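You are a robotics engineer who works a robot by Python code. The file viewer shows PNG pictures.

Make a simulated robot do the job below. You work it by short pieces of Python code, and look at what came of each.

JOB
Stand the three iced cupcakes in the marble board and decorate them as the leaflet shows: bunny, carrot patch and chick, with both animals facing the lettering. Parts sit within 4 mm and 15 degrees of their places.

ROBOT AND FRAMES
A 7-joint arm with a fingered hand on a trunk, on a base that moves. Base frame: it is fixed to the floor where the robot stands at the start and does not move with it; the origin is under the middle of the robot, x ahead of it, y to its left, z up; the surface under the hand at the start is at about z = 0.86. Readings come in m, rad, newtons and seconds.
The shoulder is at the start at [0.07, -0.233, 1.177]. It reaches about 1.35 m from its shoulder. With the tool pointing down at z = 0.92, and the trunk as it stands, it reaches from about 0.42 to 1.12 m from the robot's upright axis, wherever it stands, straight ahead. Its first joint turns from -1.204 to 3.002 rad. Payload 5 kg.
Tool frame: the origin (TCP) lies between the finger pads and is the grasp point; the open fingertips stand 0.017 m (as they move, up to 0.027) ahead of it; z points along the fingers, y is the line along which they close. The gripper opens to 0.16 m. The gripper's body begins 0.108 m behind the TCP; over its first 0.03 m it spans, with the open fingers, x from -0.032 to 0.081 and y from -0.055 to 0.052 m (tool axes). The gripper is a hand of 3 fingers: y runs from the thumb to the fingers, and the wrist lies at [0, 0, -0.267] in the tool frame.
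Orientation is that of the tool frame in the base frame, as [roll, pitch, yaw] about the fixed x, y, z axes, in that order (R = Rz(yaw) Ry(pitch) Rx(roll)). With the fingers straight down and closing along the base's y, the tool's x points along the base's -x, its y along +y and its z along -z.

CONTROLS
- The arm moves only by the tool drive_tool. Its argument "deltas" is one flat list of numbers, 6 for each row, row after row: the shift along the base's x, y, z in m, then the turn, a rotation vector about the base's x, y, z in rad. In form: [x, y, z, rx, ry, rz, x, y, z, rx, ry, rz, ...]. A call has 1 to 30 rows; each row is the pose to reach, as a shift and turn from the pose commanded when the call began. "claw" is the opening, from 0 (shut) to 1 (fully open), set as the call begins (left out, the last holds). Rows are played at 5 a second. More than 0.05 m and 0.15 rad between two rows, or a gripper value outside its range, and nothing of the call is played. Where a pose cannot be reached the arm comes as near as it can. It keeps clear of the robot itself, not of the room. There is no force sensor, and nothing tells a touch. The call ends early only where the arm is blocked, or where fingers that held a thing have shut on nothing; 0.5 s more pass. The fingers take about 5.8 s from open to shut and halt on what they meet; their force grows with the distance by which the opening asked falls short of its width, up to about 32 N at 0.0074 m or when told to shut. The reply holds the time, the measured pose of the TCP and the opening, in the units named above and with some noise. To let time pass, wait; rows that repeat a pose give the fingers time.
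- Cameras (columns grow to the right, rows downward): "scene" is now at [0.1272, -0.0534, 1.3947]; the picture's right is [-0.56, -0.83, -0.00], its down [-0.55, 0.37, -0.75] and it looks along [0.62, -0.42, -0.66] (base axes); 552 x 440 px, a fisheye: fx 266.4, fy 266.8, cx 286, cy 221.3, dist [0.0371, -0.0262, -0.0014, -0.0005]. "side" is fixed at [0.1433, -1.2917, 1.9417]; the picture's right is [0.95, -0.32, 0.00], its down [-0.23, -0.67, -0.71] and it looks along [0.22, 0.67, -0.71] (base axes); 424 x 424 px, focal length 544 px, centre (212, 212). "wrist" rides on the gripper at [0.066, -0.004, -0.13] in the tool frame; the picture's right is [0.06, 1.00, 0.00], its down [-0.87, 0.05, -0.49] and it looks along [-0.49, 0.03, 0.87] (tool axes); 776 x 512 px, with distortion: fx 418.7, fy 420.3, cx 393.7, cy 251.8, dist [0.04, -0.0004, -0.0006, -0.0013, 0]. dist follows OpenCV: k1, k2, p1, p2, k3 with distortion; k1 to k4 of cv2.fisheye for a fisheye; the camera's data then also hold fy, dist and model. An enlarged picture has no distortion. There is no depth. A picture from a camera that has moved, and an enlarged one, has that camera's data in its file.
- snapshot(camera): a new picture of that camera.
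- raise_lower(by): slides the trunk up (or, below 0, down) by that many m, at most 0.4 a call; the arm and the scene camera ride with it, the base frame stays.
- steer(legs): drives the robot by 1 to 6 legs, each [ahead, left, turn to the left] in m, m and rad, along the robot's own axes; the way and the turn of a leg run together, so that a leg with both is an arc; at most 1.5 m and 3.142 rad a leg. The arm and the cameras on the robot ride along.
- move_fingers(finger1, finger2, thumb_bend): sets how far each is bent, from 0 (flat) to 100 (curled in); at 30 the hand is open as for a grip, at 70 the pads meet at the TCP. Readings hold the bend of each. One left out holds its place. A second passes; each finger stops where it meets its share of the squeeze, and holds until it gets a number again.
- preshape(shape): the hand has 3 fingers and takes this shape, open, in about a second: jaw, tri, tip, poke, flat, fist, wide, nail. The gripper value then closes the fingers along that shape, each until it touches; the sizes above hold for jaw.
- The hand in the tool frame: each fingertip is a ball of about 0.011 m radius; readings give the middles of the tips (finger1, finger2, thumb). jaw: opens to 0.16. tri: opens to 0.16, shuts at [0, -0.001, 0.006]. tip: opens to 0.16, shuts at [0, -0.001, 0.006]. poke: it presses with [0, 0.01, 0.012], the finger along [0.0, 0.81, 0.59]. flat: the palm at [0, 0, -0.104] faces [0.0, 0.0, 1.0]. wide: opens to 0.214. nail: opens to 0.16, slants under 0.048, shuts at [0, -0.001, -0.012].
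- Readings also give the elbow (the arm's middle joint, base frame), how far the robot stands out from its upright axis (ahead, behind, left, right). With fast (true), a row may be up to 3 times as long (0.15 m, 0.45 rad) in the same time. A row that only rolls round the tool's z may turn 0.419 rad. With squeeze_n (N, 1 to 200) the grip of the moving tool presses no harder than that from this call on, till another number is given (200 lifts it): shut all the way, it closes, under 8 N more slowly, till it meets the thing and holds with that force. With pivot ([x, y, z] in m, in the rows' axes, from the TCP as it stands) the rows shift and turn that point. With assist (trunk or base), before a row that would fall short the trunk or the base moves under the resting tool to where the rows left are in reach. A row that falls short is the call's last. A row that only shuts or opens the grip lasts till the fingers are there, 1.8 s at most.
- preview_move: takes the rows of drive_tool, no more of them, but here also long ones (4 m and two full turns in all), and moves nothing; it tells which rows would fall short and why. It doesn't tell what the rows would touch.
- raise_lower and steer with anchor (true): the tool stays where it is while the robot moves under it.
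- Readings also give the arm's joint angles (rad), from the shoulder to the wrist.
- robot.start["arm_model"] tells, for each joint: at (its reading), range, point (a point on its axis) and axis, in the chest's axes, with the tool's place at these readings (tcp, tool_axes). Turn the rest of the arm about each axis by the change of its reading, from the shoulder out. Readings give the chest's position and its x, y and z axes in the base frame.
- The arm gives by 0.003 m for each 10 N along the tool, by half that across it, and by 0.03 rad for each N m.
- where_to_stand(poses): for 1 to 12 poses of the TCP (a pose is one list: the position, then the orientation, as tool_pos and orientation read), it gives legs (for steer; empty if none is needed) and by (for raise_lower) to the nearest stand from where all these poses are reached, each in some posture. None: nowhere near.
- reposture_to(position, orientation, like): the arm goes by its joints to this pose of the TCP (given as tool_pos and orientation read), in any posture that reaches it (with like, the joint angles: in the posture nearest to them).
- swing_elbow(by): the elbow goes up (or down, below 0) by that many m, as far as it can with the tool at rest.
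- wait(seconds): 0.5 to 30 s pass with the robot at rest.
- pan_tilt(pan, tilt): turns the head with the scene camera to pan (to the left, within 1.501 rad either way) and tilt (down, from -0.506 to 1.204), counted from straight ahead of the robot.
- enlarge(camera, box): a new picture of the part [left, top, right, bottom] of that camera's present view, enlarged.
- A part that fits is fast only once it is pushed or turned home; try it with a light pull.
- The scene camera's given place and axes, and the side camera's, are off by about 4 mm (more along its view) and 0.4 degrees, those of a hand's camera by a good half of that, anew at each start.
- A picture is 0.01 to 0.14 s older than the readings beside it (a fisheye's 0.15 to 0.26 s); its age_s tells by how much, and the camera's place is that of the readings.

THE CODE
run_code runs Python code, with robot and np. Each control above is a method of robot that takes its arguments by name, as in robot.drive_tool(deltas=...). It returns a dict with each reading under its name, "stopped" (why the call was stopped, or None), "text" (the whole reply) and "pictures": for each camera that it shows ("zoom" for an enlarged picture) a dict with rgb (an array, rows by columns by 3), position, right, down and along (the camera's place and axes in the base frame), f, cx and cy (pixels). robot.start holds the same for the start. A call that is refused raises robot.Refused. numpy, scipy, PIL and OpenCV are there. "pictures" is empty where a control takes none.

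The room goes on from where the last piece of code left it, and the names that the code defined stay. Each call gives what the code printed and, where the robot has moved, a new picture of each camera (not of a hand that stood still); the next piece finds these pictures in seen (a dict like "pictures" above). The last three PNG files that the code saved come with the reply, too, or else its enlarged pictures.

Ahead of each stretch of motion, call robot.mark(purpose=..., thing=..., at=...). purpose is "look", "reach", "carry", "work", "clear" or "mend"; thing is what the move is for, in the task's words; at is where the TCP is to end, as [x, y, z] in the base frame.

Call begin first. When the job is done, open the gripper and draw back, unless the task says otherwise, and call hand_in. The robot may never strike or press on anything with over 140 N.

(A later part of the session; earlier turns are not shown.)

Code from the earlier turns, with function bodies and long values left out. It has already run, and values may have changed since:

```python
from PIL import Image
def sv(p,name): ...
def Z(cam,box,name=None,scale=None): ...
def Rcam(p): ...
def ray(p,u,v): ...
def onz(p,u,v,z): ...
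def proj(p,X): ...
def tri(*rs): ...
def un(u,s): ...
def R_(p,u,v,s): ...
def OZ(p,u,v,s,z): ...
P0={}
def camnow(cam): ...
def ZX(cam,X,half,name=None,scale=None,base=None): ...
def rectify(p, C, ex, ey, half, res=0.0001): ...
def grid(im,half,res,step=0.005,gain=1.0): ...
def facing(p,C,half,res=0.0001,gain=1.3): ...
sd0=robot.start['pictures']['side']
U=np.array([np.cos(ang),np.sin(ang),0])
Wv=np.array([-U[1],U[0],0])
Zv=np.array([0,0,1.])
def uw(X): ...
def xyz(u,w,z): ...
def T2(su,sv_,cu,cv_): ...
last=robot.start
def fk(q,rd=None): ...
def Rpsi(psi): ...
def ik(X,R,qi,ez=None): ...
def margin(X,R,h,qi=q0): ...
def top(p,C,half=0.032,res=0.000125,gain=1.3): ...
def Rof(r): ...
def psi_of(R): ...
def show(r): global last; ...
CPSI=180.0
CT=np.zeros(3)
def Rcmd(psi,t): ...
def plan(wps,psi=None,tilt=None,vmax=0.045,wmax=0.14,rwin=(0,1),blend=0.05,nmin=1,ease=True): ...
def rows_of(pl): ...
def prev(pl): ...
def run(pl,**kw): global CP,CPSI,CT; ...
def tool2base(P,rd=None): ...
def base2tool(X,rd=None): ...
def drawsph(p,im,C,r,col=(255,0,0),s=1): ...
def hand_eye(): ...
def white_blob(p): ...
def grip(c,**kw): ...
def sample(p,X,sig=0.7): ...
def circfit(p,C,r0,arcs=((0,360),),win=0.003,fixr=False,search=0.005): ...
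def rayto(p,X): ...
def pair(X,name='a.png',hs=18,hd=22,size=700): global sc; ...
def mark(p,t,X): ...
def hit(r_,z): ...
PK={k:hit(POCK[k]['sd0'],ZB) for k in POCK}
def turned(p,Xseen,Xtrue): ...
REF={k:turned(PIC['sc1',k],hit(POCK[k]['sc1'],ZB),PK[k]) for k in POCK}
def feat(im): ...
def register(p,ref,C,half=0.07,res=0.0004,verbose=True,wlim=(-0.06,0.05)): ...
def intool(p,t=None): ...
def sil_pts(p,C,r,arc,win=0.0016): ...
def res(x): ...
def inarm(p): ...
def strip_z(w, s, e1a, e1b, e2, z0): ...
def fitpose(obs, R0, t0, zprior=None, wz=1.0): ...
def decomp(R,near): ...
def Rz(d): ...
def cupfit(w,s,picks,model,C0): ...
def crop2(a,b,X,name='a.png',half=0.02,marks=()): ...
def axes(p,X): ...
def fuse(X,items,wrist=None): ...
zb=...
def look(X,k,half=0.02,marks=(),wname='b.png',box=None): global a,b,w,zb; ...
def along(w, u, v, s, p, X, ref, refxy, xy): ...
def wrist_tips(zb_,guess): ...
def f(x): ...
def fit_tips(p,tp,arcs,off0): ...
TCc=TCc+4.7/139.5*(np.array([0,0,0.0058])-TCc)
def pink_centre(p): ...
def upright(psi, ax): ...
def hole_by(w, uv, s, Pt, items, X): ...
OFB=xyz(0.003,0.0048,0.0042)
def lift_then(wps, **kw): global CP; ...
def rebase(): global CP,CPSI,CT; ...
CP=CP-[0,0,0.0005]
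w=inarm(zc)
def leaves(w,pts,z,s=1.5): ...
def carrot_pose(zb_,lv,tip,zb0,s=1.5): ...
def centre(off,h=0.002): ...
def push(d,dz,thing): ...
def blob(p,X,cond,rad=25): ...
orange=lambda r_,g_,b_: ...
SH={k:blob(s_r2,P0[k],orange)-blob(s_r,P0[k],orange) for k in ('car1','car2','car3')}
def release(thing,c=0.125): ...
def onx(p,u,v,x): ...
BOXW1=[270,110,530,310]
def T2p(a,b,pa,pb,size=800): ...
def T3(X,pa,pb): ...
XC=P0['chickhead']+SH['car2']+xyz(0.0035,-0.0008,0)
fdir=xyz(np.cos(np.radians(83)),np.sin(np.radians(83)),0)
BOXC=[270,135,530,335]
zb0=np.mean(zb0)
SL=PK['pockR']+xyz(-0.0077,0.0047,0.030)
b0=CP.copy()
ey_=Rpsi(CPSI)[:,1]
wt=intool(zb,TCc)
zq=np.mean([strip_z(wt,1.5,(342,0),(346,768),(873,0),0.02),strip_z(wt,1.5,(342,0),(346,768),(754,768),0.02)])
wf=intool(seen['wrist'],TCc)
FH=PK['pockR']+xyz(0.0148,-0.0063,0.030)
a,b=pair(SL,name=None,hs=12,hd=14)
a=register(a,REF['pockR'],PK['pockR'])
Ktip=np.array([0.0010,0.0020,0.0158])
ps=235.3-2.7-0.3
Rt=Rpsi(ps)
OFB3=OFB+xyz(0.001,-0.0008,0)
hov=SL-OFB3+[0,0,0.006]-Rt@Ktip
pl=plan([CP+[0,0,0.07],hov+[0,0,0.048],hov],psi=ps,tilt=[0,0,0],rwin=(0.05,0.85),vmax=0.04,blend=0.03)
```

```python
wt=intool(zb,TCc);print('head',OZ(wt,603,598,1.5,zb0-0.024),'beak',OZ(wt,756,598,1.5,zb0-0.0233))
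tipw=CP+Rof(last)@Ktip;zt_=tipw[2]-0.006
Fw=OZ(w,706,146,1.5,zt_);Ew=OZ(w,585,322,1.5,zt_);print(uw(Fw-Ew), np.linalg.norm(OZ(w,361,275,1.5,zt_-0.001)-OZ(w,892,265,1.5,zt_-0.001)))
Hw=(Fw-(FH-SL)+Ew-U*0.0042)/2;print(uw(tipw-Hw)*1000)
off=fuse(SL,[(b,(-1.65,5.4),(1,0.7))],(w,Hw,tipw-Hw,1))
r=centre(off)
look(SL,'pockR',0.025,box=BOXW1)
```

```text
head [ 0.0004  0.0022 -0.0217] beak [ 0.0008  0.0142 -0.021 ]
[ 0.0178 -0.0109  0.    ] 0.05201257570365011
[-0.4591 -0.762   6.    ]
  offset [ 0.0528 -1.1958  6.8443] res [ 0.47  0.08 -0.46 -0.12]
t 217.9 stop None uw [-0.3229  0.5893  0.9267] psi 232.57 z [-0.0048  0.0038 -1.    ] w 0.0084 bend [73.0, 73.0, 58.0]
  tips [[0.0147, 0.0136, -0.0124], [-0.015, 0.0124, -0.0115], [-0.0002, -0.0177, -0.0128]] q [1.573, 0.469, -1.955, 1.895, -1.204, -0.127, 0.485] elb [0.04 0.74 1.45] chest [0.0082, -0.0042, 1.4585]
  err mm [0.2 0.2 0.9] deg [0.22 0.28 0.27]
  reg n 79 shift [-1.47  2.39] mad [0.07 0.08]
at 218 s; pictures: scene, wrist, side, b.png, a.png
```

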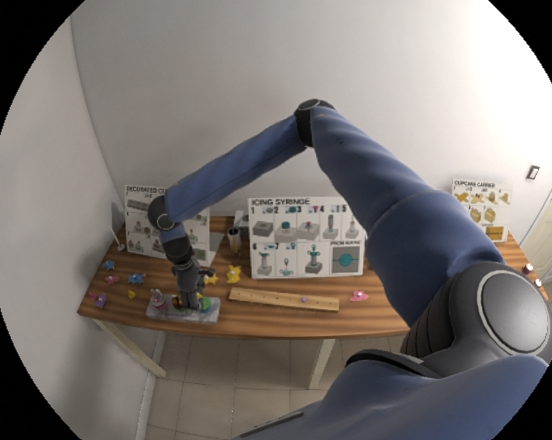

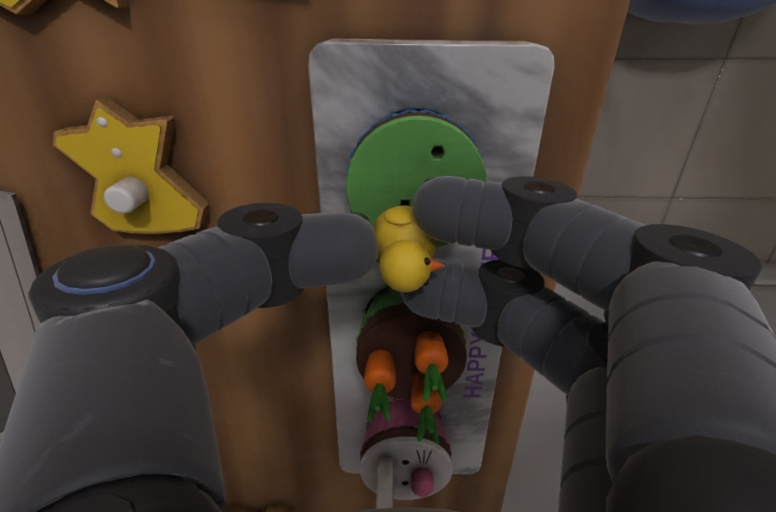

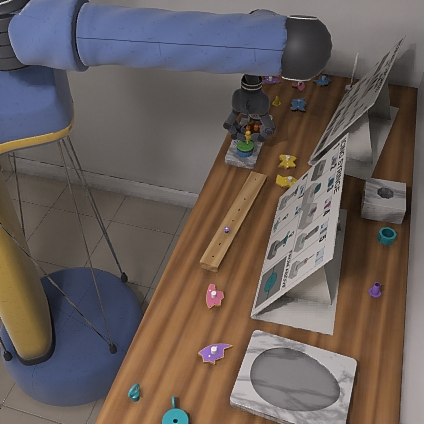

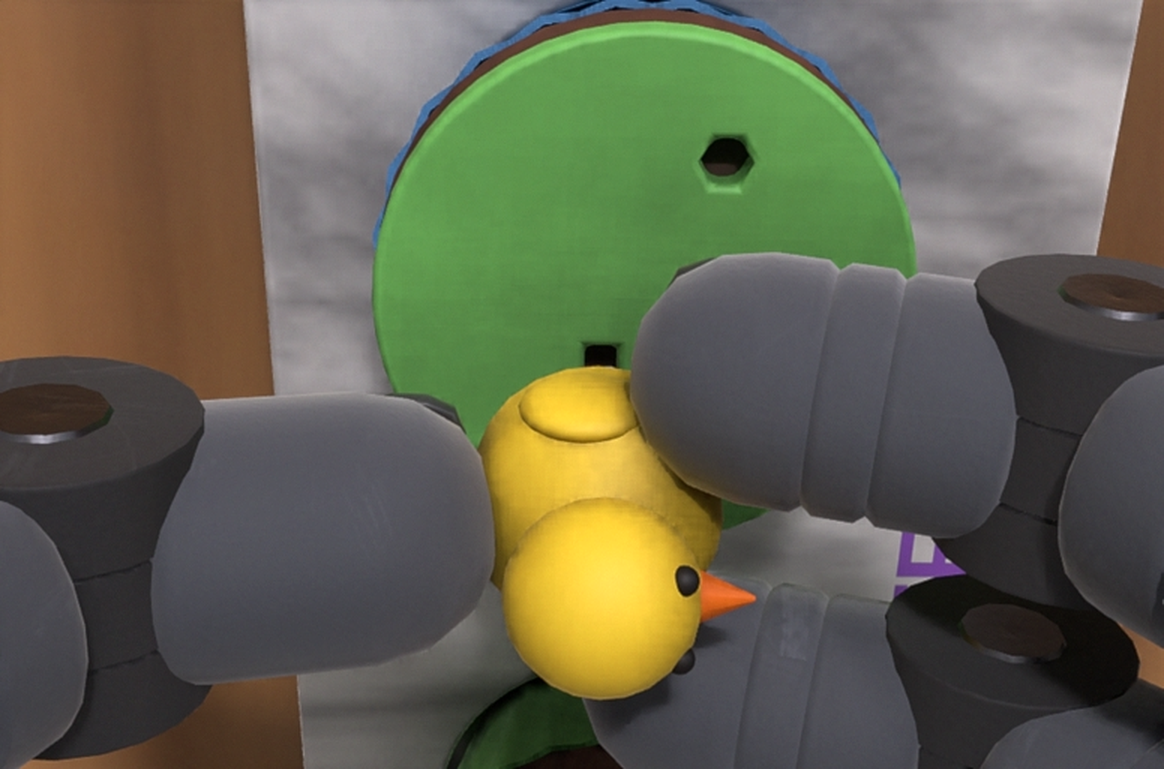

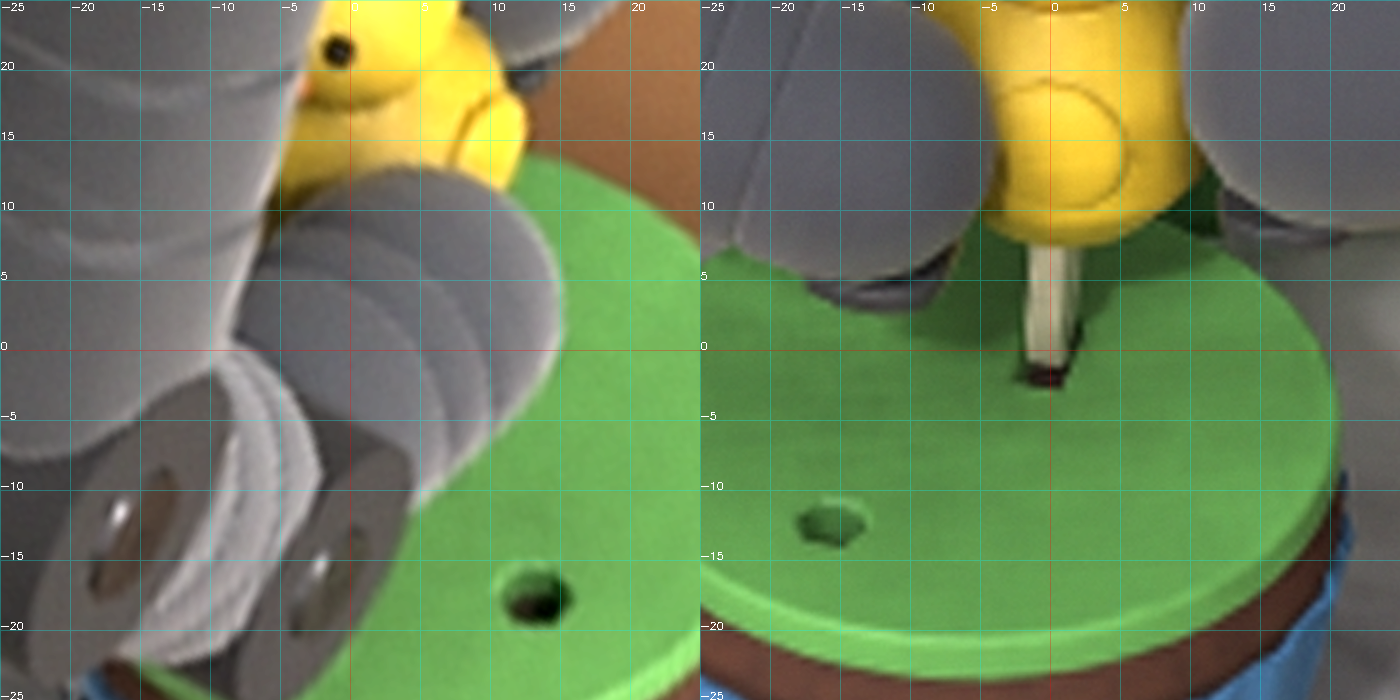

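```python
tipw=CP+Rof(last)@Ktip;zt_=tipw[2]-0.002
Fw=OZ(w,726,163,1.5,zt_);Ew=OZ(w,602,342,1.5,zt_)
Hw=(Fw-(FH-SL)+Ew-U*0.0045)/2;print(uw(tipw-Hw)*1000)
off=fuse(SL,[(b,(0.4,1.4),(1,0.7))],(w,Hw,tipw-Hw,1))
d=-off*0.8;d[2]=0
assert np.linalg.norm(d)<0.0012
r=push(d,0.0165,'chick')
look(SL,'pockR',0.03,box=BOXW1)
```

```text
[0.1159 0.8252 2.    ]
  offset [0.2145 0.6452 2.0906] res [ 0.19  0.03 -0.19 -0.04]
t 219.7 stop None uw [-0.3234  0.5884  0.9114] psi 232.63 z [-0.0058  0.0039 -1.    ] w 0.009 bend [73.0, 73.0, 58.0]
  tips [[0.0152, 0.0146, -0.0122], [-0.015, 0.0124, -0.0115], [0.0004, -0.0171, -0.0137]] q [1.571, 0.461, -1.979, 1.885, -1.178, -0.133, 0.48] elb [0.04 0.74 1.44] chest [0.006, -0.004, 1.4542]
  err mm [-0.  -0.2  2.1] deg [0.22 0.33 0.33]
  reg n 74 shift [-1.26  2.01] mad [0.05 0.06]
at 220 s; pictures: scene, wrist, side, b.png, a.png
```

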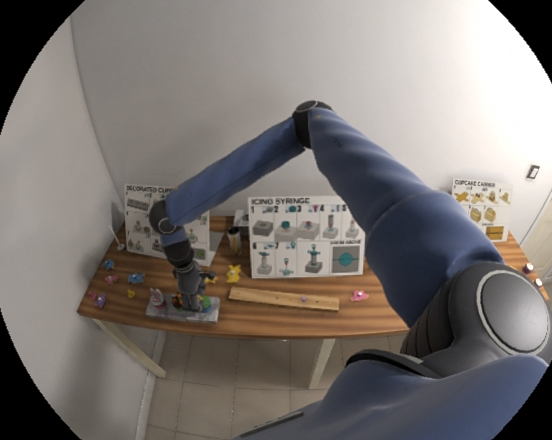

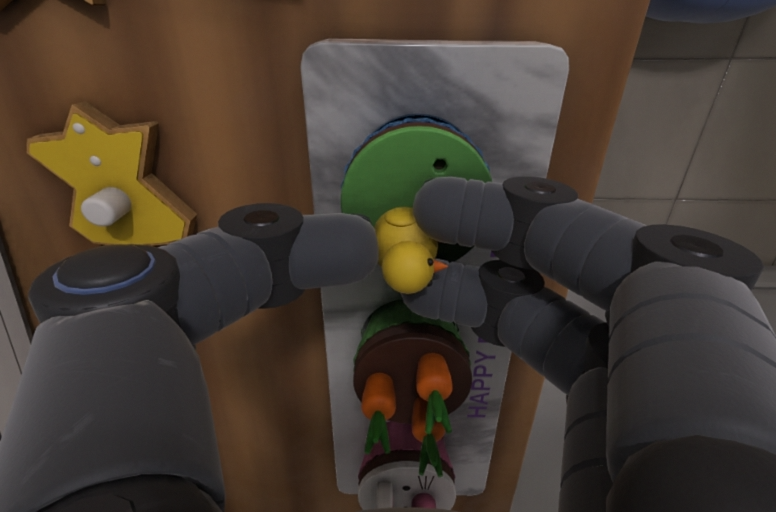

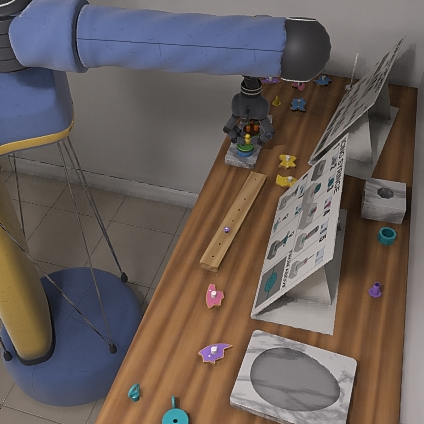

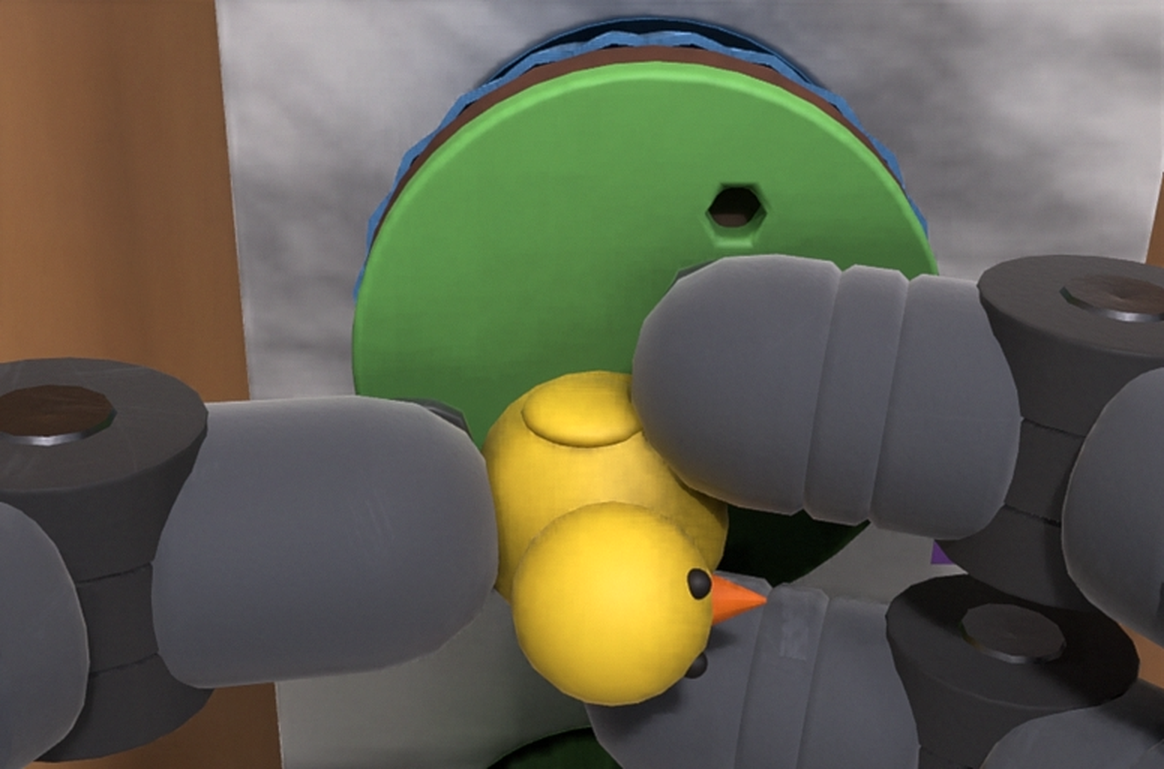

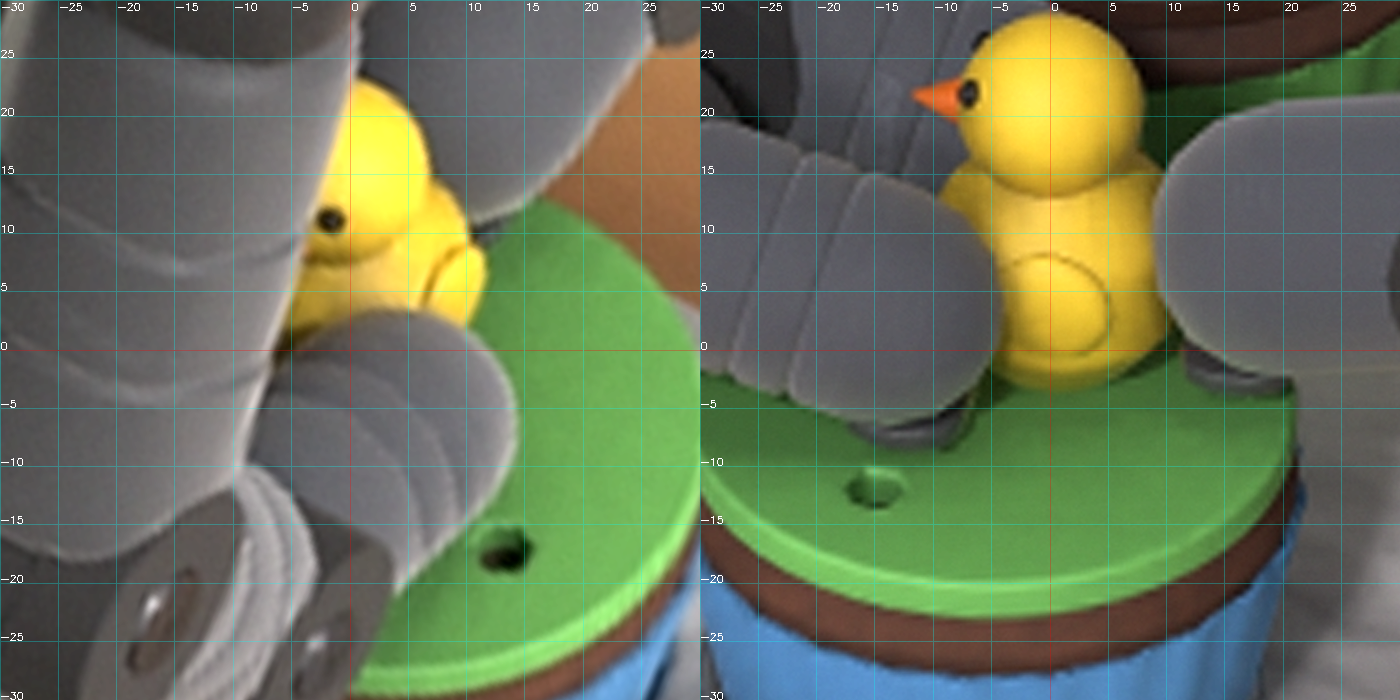

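```python
def sideray(p,X,q):
    ex,ey,_=axes(p,X);Q=X+ex*q[0]/1000+ey*q[1]/1000;o=np.array(p['position']);d=Q-o;return o,d/np.linalg.norm(d)
def height(p,X,qh,B,lat):
    o,d=sideray(p,X,qh);Y,e=tri((o,d),(B+lat,Zv));return Y[2]-B[2],e[0]
o,d=sideray(b,SL,(-15.0,-11.9));Fn=o+d*(SL[2]-o[2])/d[2];Bn=Fn-(FH-SL);print(uw(Bn-SL))
print('now',height(b,SL,(0,21.1),Bn,-Wv*0.0007))
bS=ZX('side',XC,14,base=sd0);aS=ZX('scene',XC,12)
XF=P0['flower']+SH['car2']+xyz(0.0035,-0.0008,0)
aF,bF=pair(XF,name=None,hs=10,hd=10);crop2(aF,bF,XF,half=0.02,name='b.png')
crop2(aS,bS,XC,half=0.03)
```

```text
[-0.0007  0.0003  0.    ]
now (np.float64(0.025867886108885463), np.float64(0.00014911762701433213))
at 220 s; pictures: b.png, a.png
```

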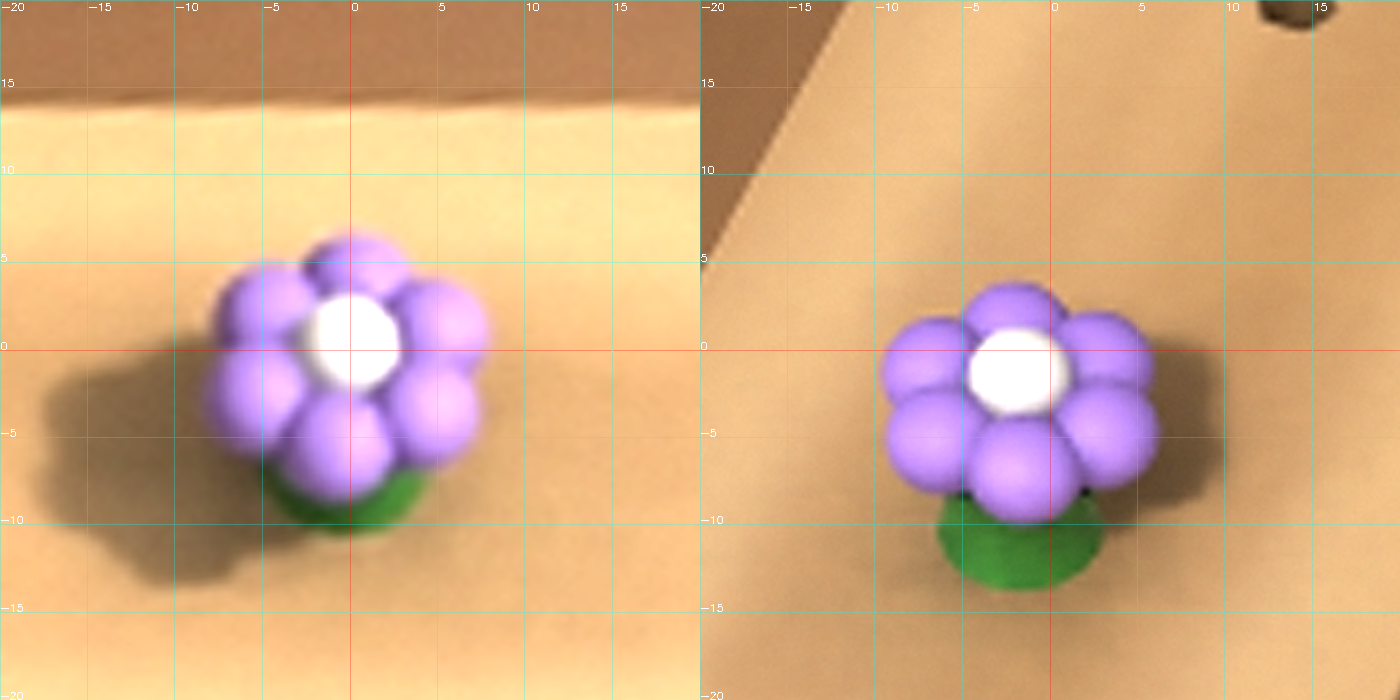

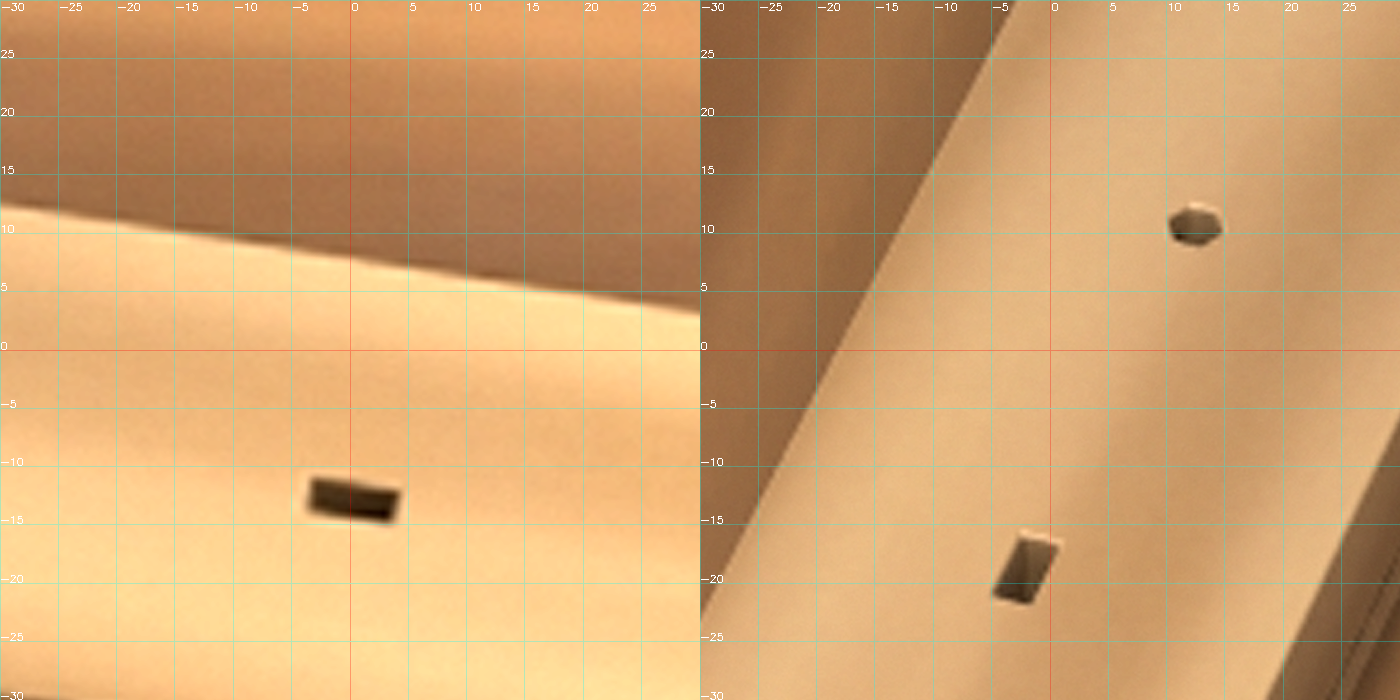

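```python
o,d=sideray(bS,XC,(-1.75,-18.8));B0=o+d*(0.8858-o[2])/d[2]
print('strip',height(bS,XC,(-1.0,-1.0),B0,fdir*0.0007))
look(SL,'pockR',0.03,box=BOXW1)
```

```text
strip (np.float64(0.02527000589163564), np.float64(5.4085928274726205e-05))
  reg n 74 shift [-1.26  2.01] mad [0.04 0.06]
at 220 s; pictures: b.png, a.png
```

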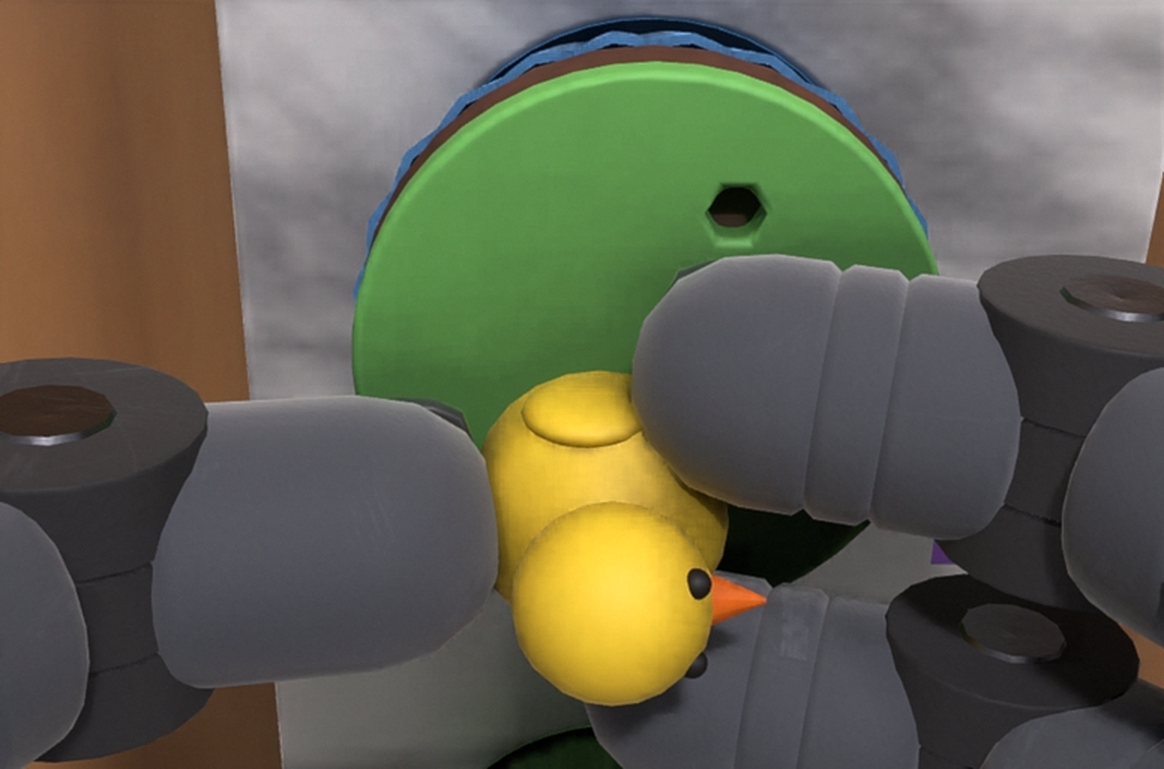

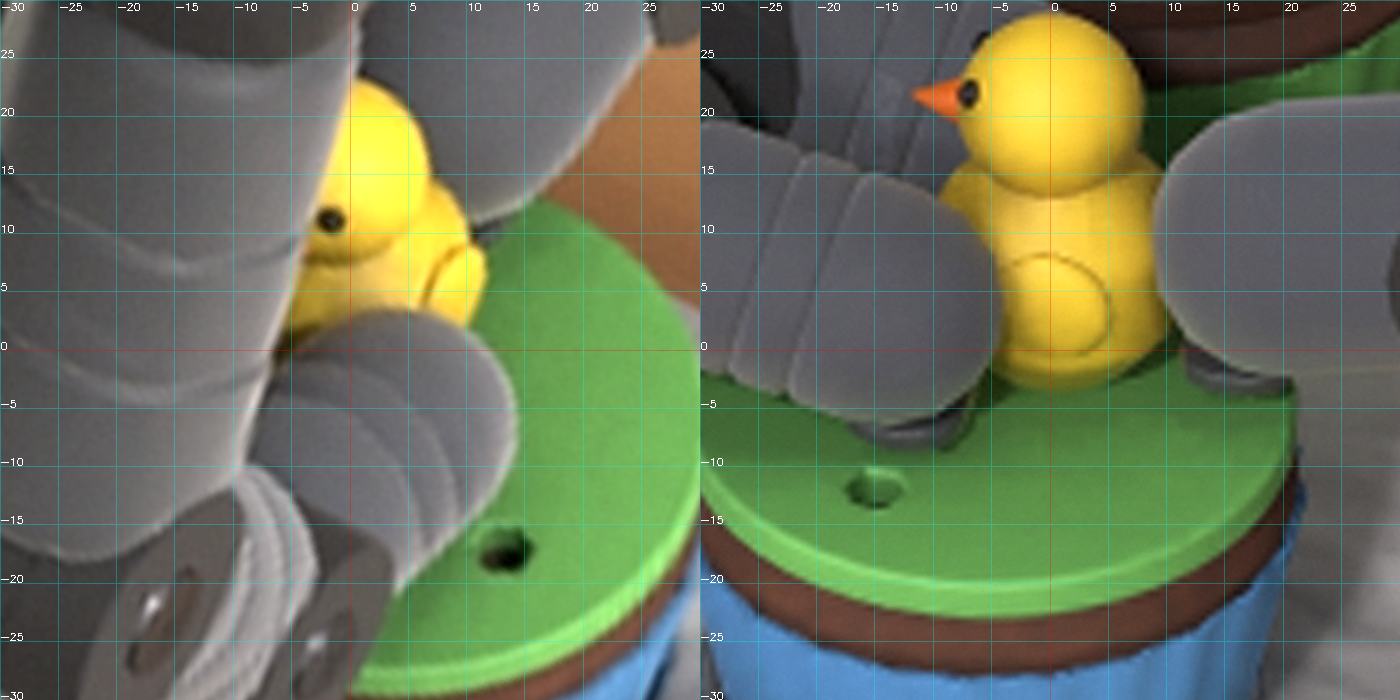

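```python
r=release('chick',0.15)
look(SL,'pockR',0.04,box=BOXW1)
CF=xyz(0.026,0.6156,0.880)
PINF=np.array([-0.0075,0.0003,0])
ps=235.3-42
hov=CF-Rpsi(ps)@PINF+[0,0,0.026]
pl=plan([CP+[0,0,0.07],hov+[0,0,0.055],hov],psi=ps,tilt=[0,0,0],rwin=(0.15,0.85),vmax=0.045,blend=0.03)
for p_ in pl: print(np.round(uw(p_[0]),3),round(p_[1]))
```

```text
t 221.2 stop None uw [-0.3238  0.5878  0.9102] psi 232.63 z [-0.006   0.0009 -1.    ] w 0.0261 bend [70.0, 68.0, 55.0]
  tips [[0.0148, 0.0218, -0.012], [-0.0147, 0.0255, -0.0124], [-0.0001, -0.024, -0.0138]] q [1.569, 0.461, -1.979, 1.883, -1.178, -0.131, 0.478] elb [0.04 0.74 1.44] chest [0.0062, -0.004, 1.4543]
  err mm [-0.5 -0.8  0.9] deg [0.05 0.34 0.33]
  reg n 67 shift [-1.34  2.39] mad [0.13 0.1 ]
[-0.323  0.589  0.919] 232
[-0.323  0.589  0.939] 232
[-0.318  0.589  0.969] 232
[-0.28   0.591  0.977] 228
[-0.237  0.594  0.975] 223
[-0.195  0.597  0.973] 218
[-0.152  0.599  0.97 ] 213
[-0.11   0.602  0.968] 208
[-0.067  0.605  0.966] 202
[-0.025  0.607  0.964] 197
[0.016 0.61  0.96 ] 193
[0.032 0.611 0.936] 193
[0.032 0.611 0.916] 193
[0.032 0.611 0.906] 193
at 221 s; pictures: scene, wrist, side, b.png, a.png
```

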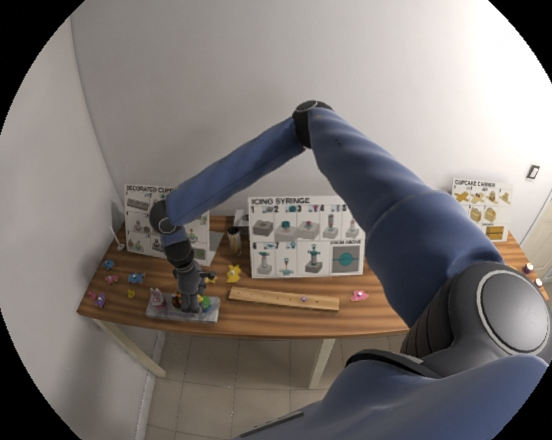

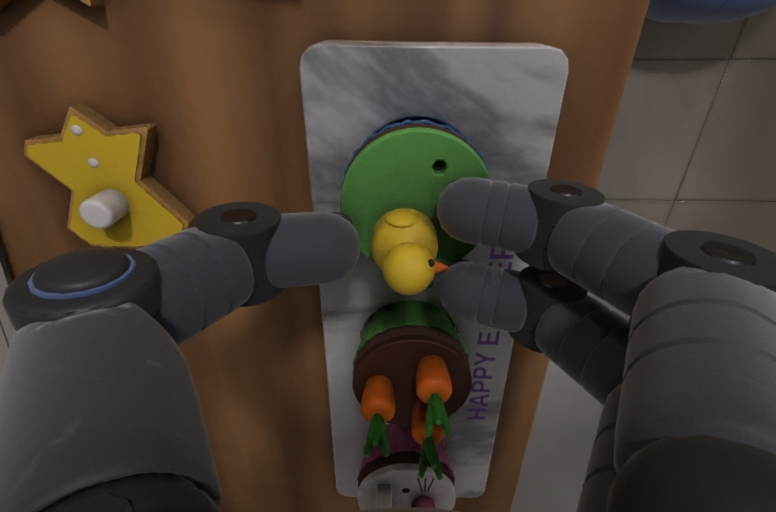

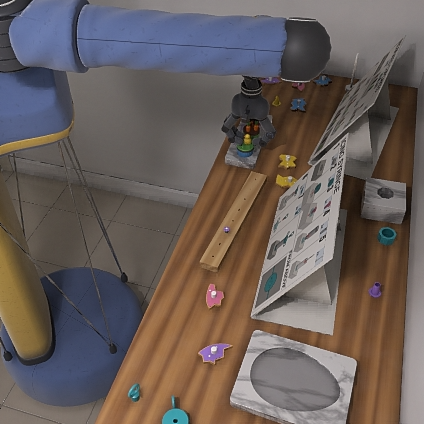

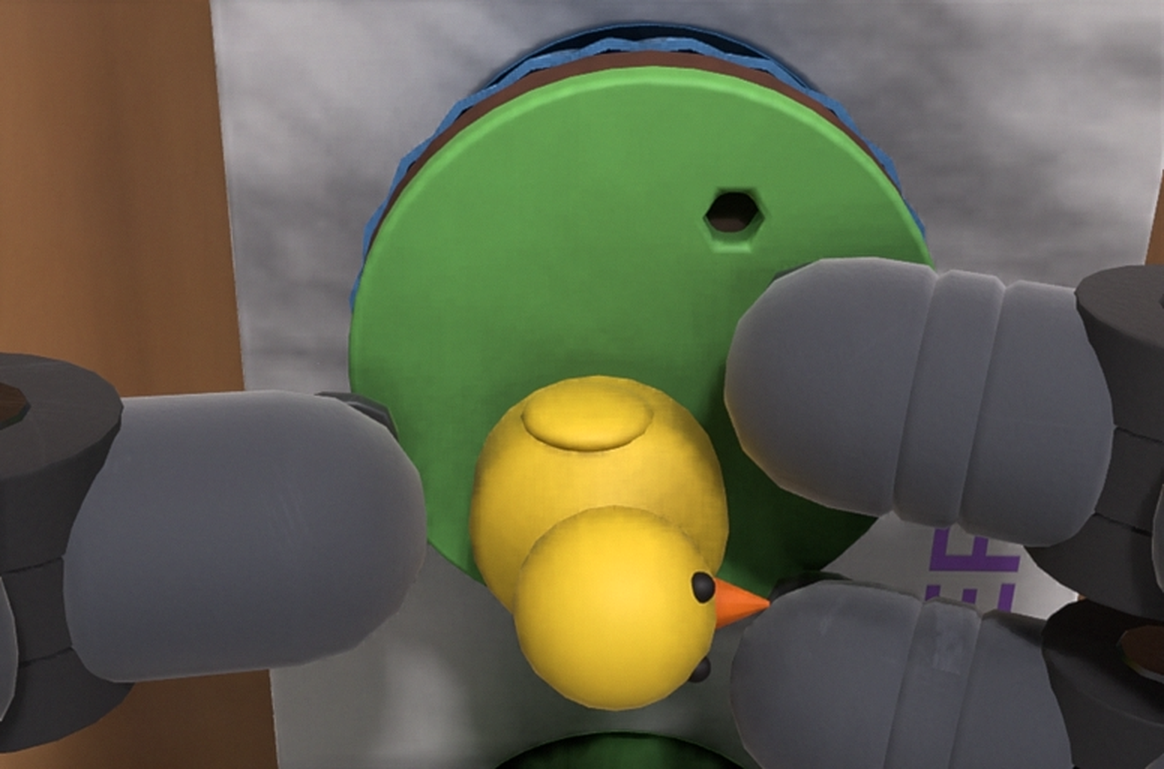

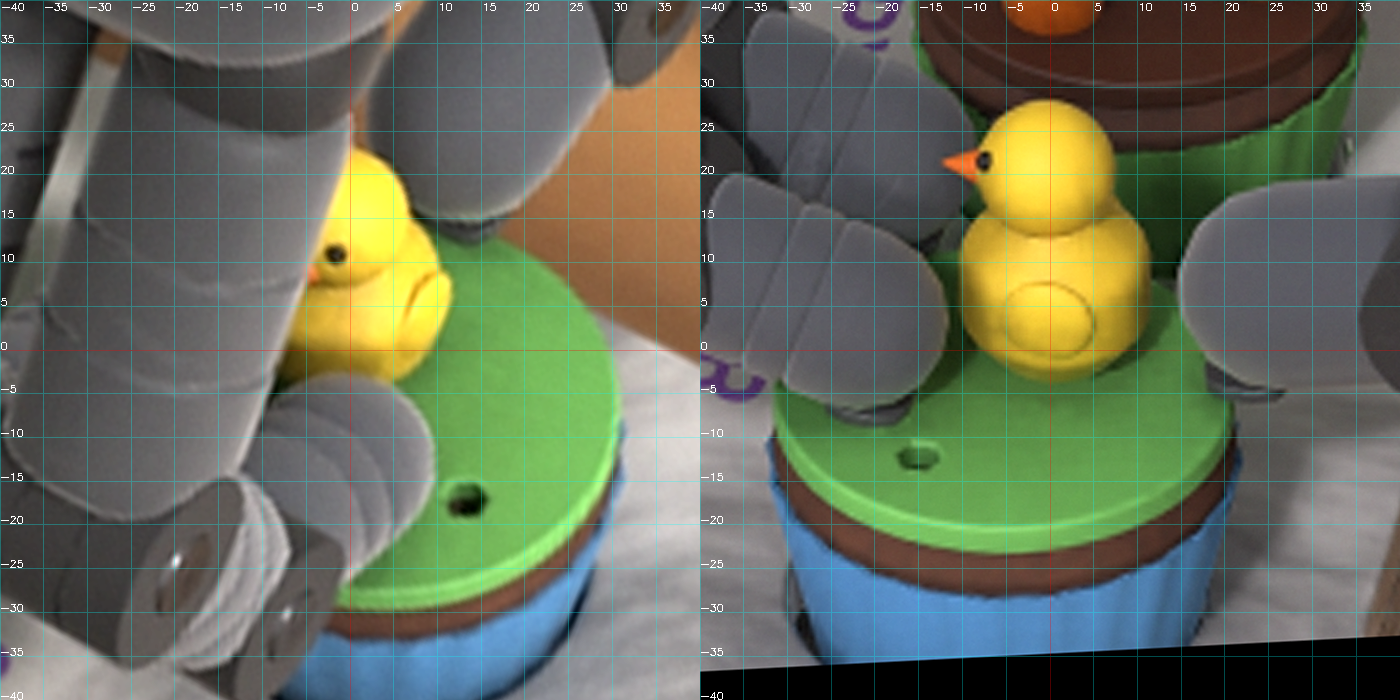

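```python
mark('reach','flower',hov-[0,0,0.026])
r=run(pl)
look(XF,None,0.04)
```

```text
t 225.1 stop None uw [0.0314 0.6109 0.9075] psi 193.44 z [ 0.0032  0.0006 -1.    ] w 0.0247 bend [70.0, 70.0, 55.0]
  tips [[0.0148, 0.0218, -0.012], [-0.0156, 0.0221, -0.012], [-0.0001, -0.024, -0.0138]] q [1.555, 1.145, -2.065, 2.272, -1.178, -0.33, 0.829] elb [0.41 0.69 1.44] chest [0.0038, -0.0075, 1.4562]
  err mm [-0.4  0.1  1.5] deg [ 0.03 -0.18  0.14]
at 225 s; pictures: scene, wrist, side, b.png, a.png
```

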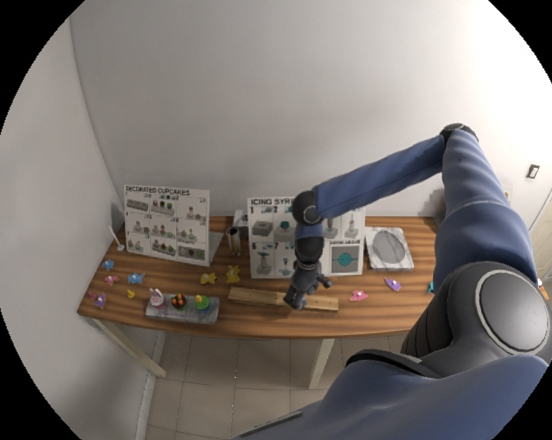

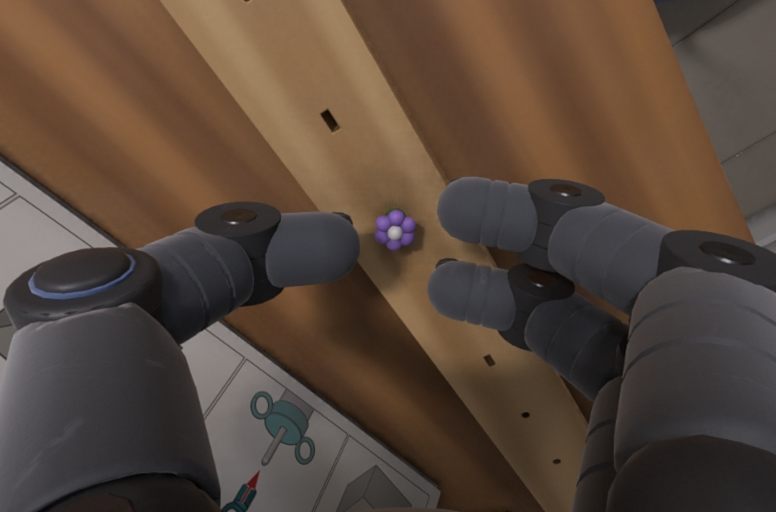

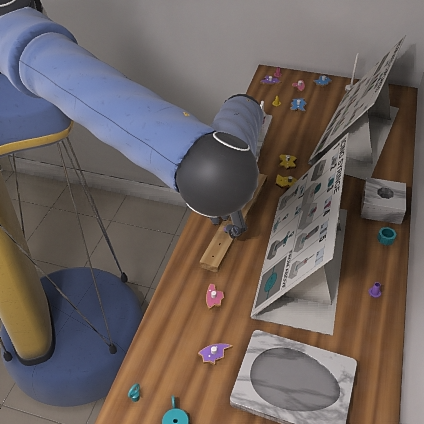

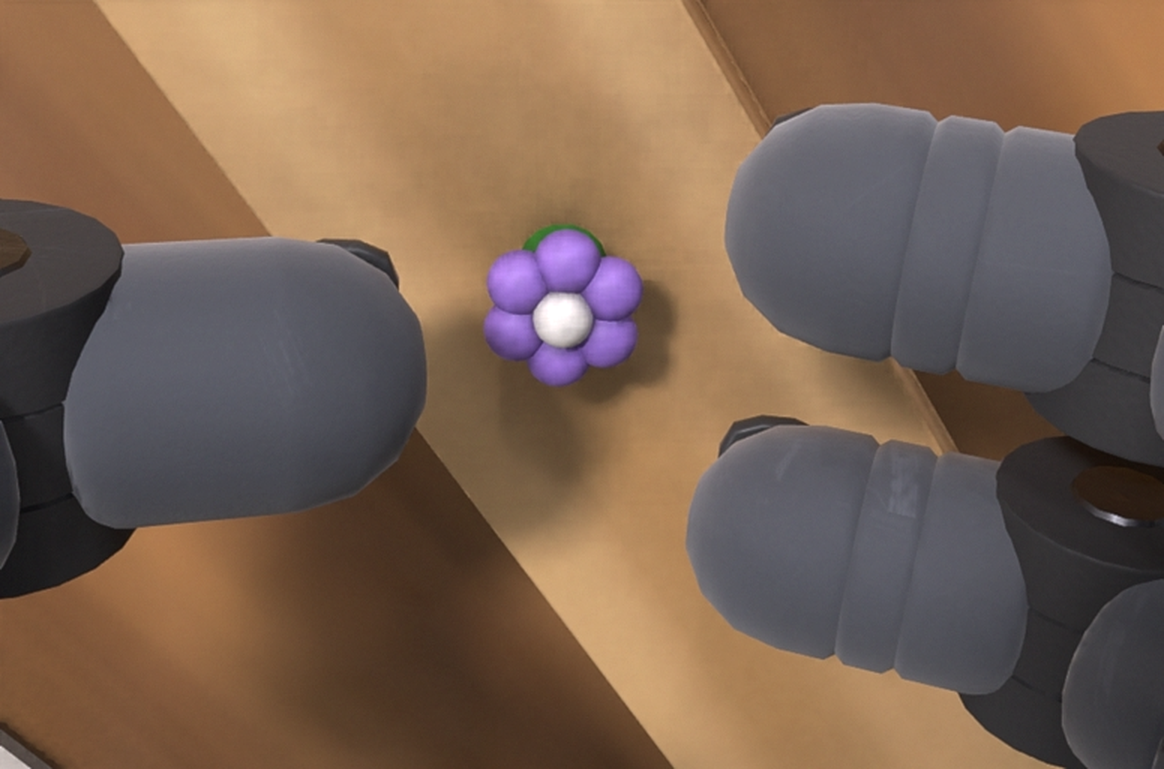

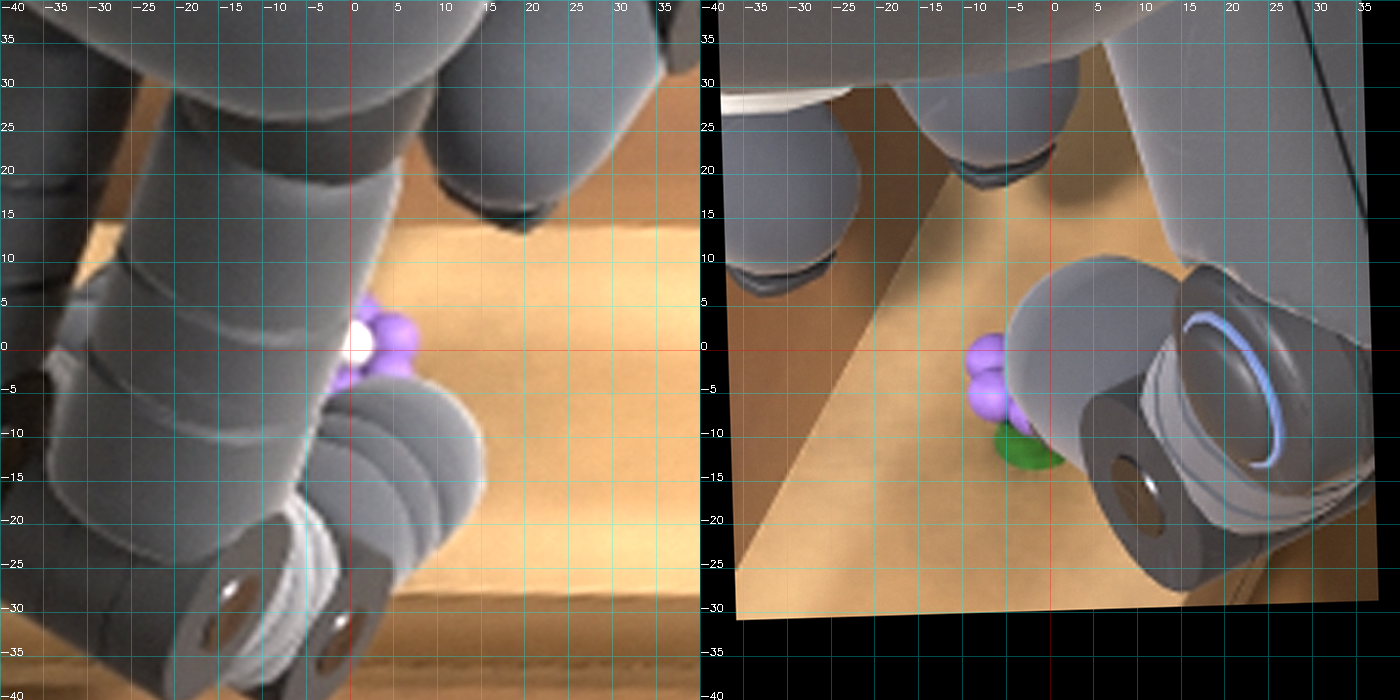

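```python
zF=[strip_z(w,1.5,(93,0),(674,768),(679,0),0.88),strip_z(w,1.5,(93,0),(674,768),(943,453),0.88)];print(zF);zF=np.mean(zF)
def petals(w,pts,z):
    L=np.array([OZ(w,u,v,1.5,z) for u,v in pts]);c=L.mean(0)
    return c,np.degrees(np.angle(np.sum([np.exp(6j*np.arctan2(*uw(l-c)[1::-1])) for l in L])))/6,np.mean(np.linalg.norm(L-c,axis=1))
pts=[(569,260),(612,287),(607,338),(558,357),(513,331),(517,281)]
wf=inarm(seen['wrist']);s7=onz(wf,330,120.5,zF);s4=onz(wf,489,360,zF);Fb=s7+(s4-s7)/3;print('by holes',uw(Fb),np.linalg.norm(s7-s4)/3)
for hh in (0.009,0.0105,0.012):
    c,an,rr=petals(w,pts,zF+hh);print(hh,uw(c),an,rr)
print('base far edge',uw(OZ(w,564,223,1.5,zF)-Rpsi(CPSI)[:,0]*0.0047))
```

```text
[np.float64(0.8784530591043997), np.float64(0.8790379615687942)]
by holes [0.0271 0.6157 0.8787] 0.04522406858110568
0.009 [0.0261 0.6163 0.8877] 16.902027011389666 0.005565594450052699
0.0105 [0.0267 0.6159 0.8892] 16.90202701138968 0.0055089656778232144
0.012 [0.0273 0.6154 0.8907] 16.90202701138984 0.0054523369055937305
base far edge [0.0269 0.6159 0.8787]
at 225 s; pictures: none, as the robot has not moved
```

```python
CFn=xyz(0.0270,0.6157,0)
ps=235.3-20
g=CFn-Rpsi(ps)@PINF;g[2]=0.8796
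mark('reach','flower',g)
r=run(plan([np.r_[g[:2],CP[2]-0.012],g],psi=ps,rwin=(0,0.5),vmax=0.008,blend=0.003),claw=0.13)
look(XF,None,0.04)
```

```text
t 227.1 stop None uw [0.034  0.6132 0.8808] psi 215.27 z [ 0.003  -0.0005 -1.    ] w 0.0211 bend [70.0, 70.0, 55.0]
  tips [[0.0153, 0.0212, -0.0117], [-0.0154, 0.0217, -0.0119], [0.0, -0.0234, -0.0132]] q [1.52, 1.133, -2.089, 2.234, -1.126, -0.358, 0.412] elb [0.41 0.69 1.42] chest [0.005, -0.0076, 1.4583]
  err mm [-0.2 -0.2  1.2] deg [-0.03 -0.17 -0.03]
at 227 s; pictures: scene, wrist, side, b.png, a.png
```

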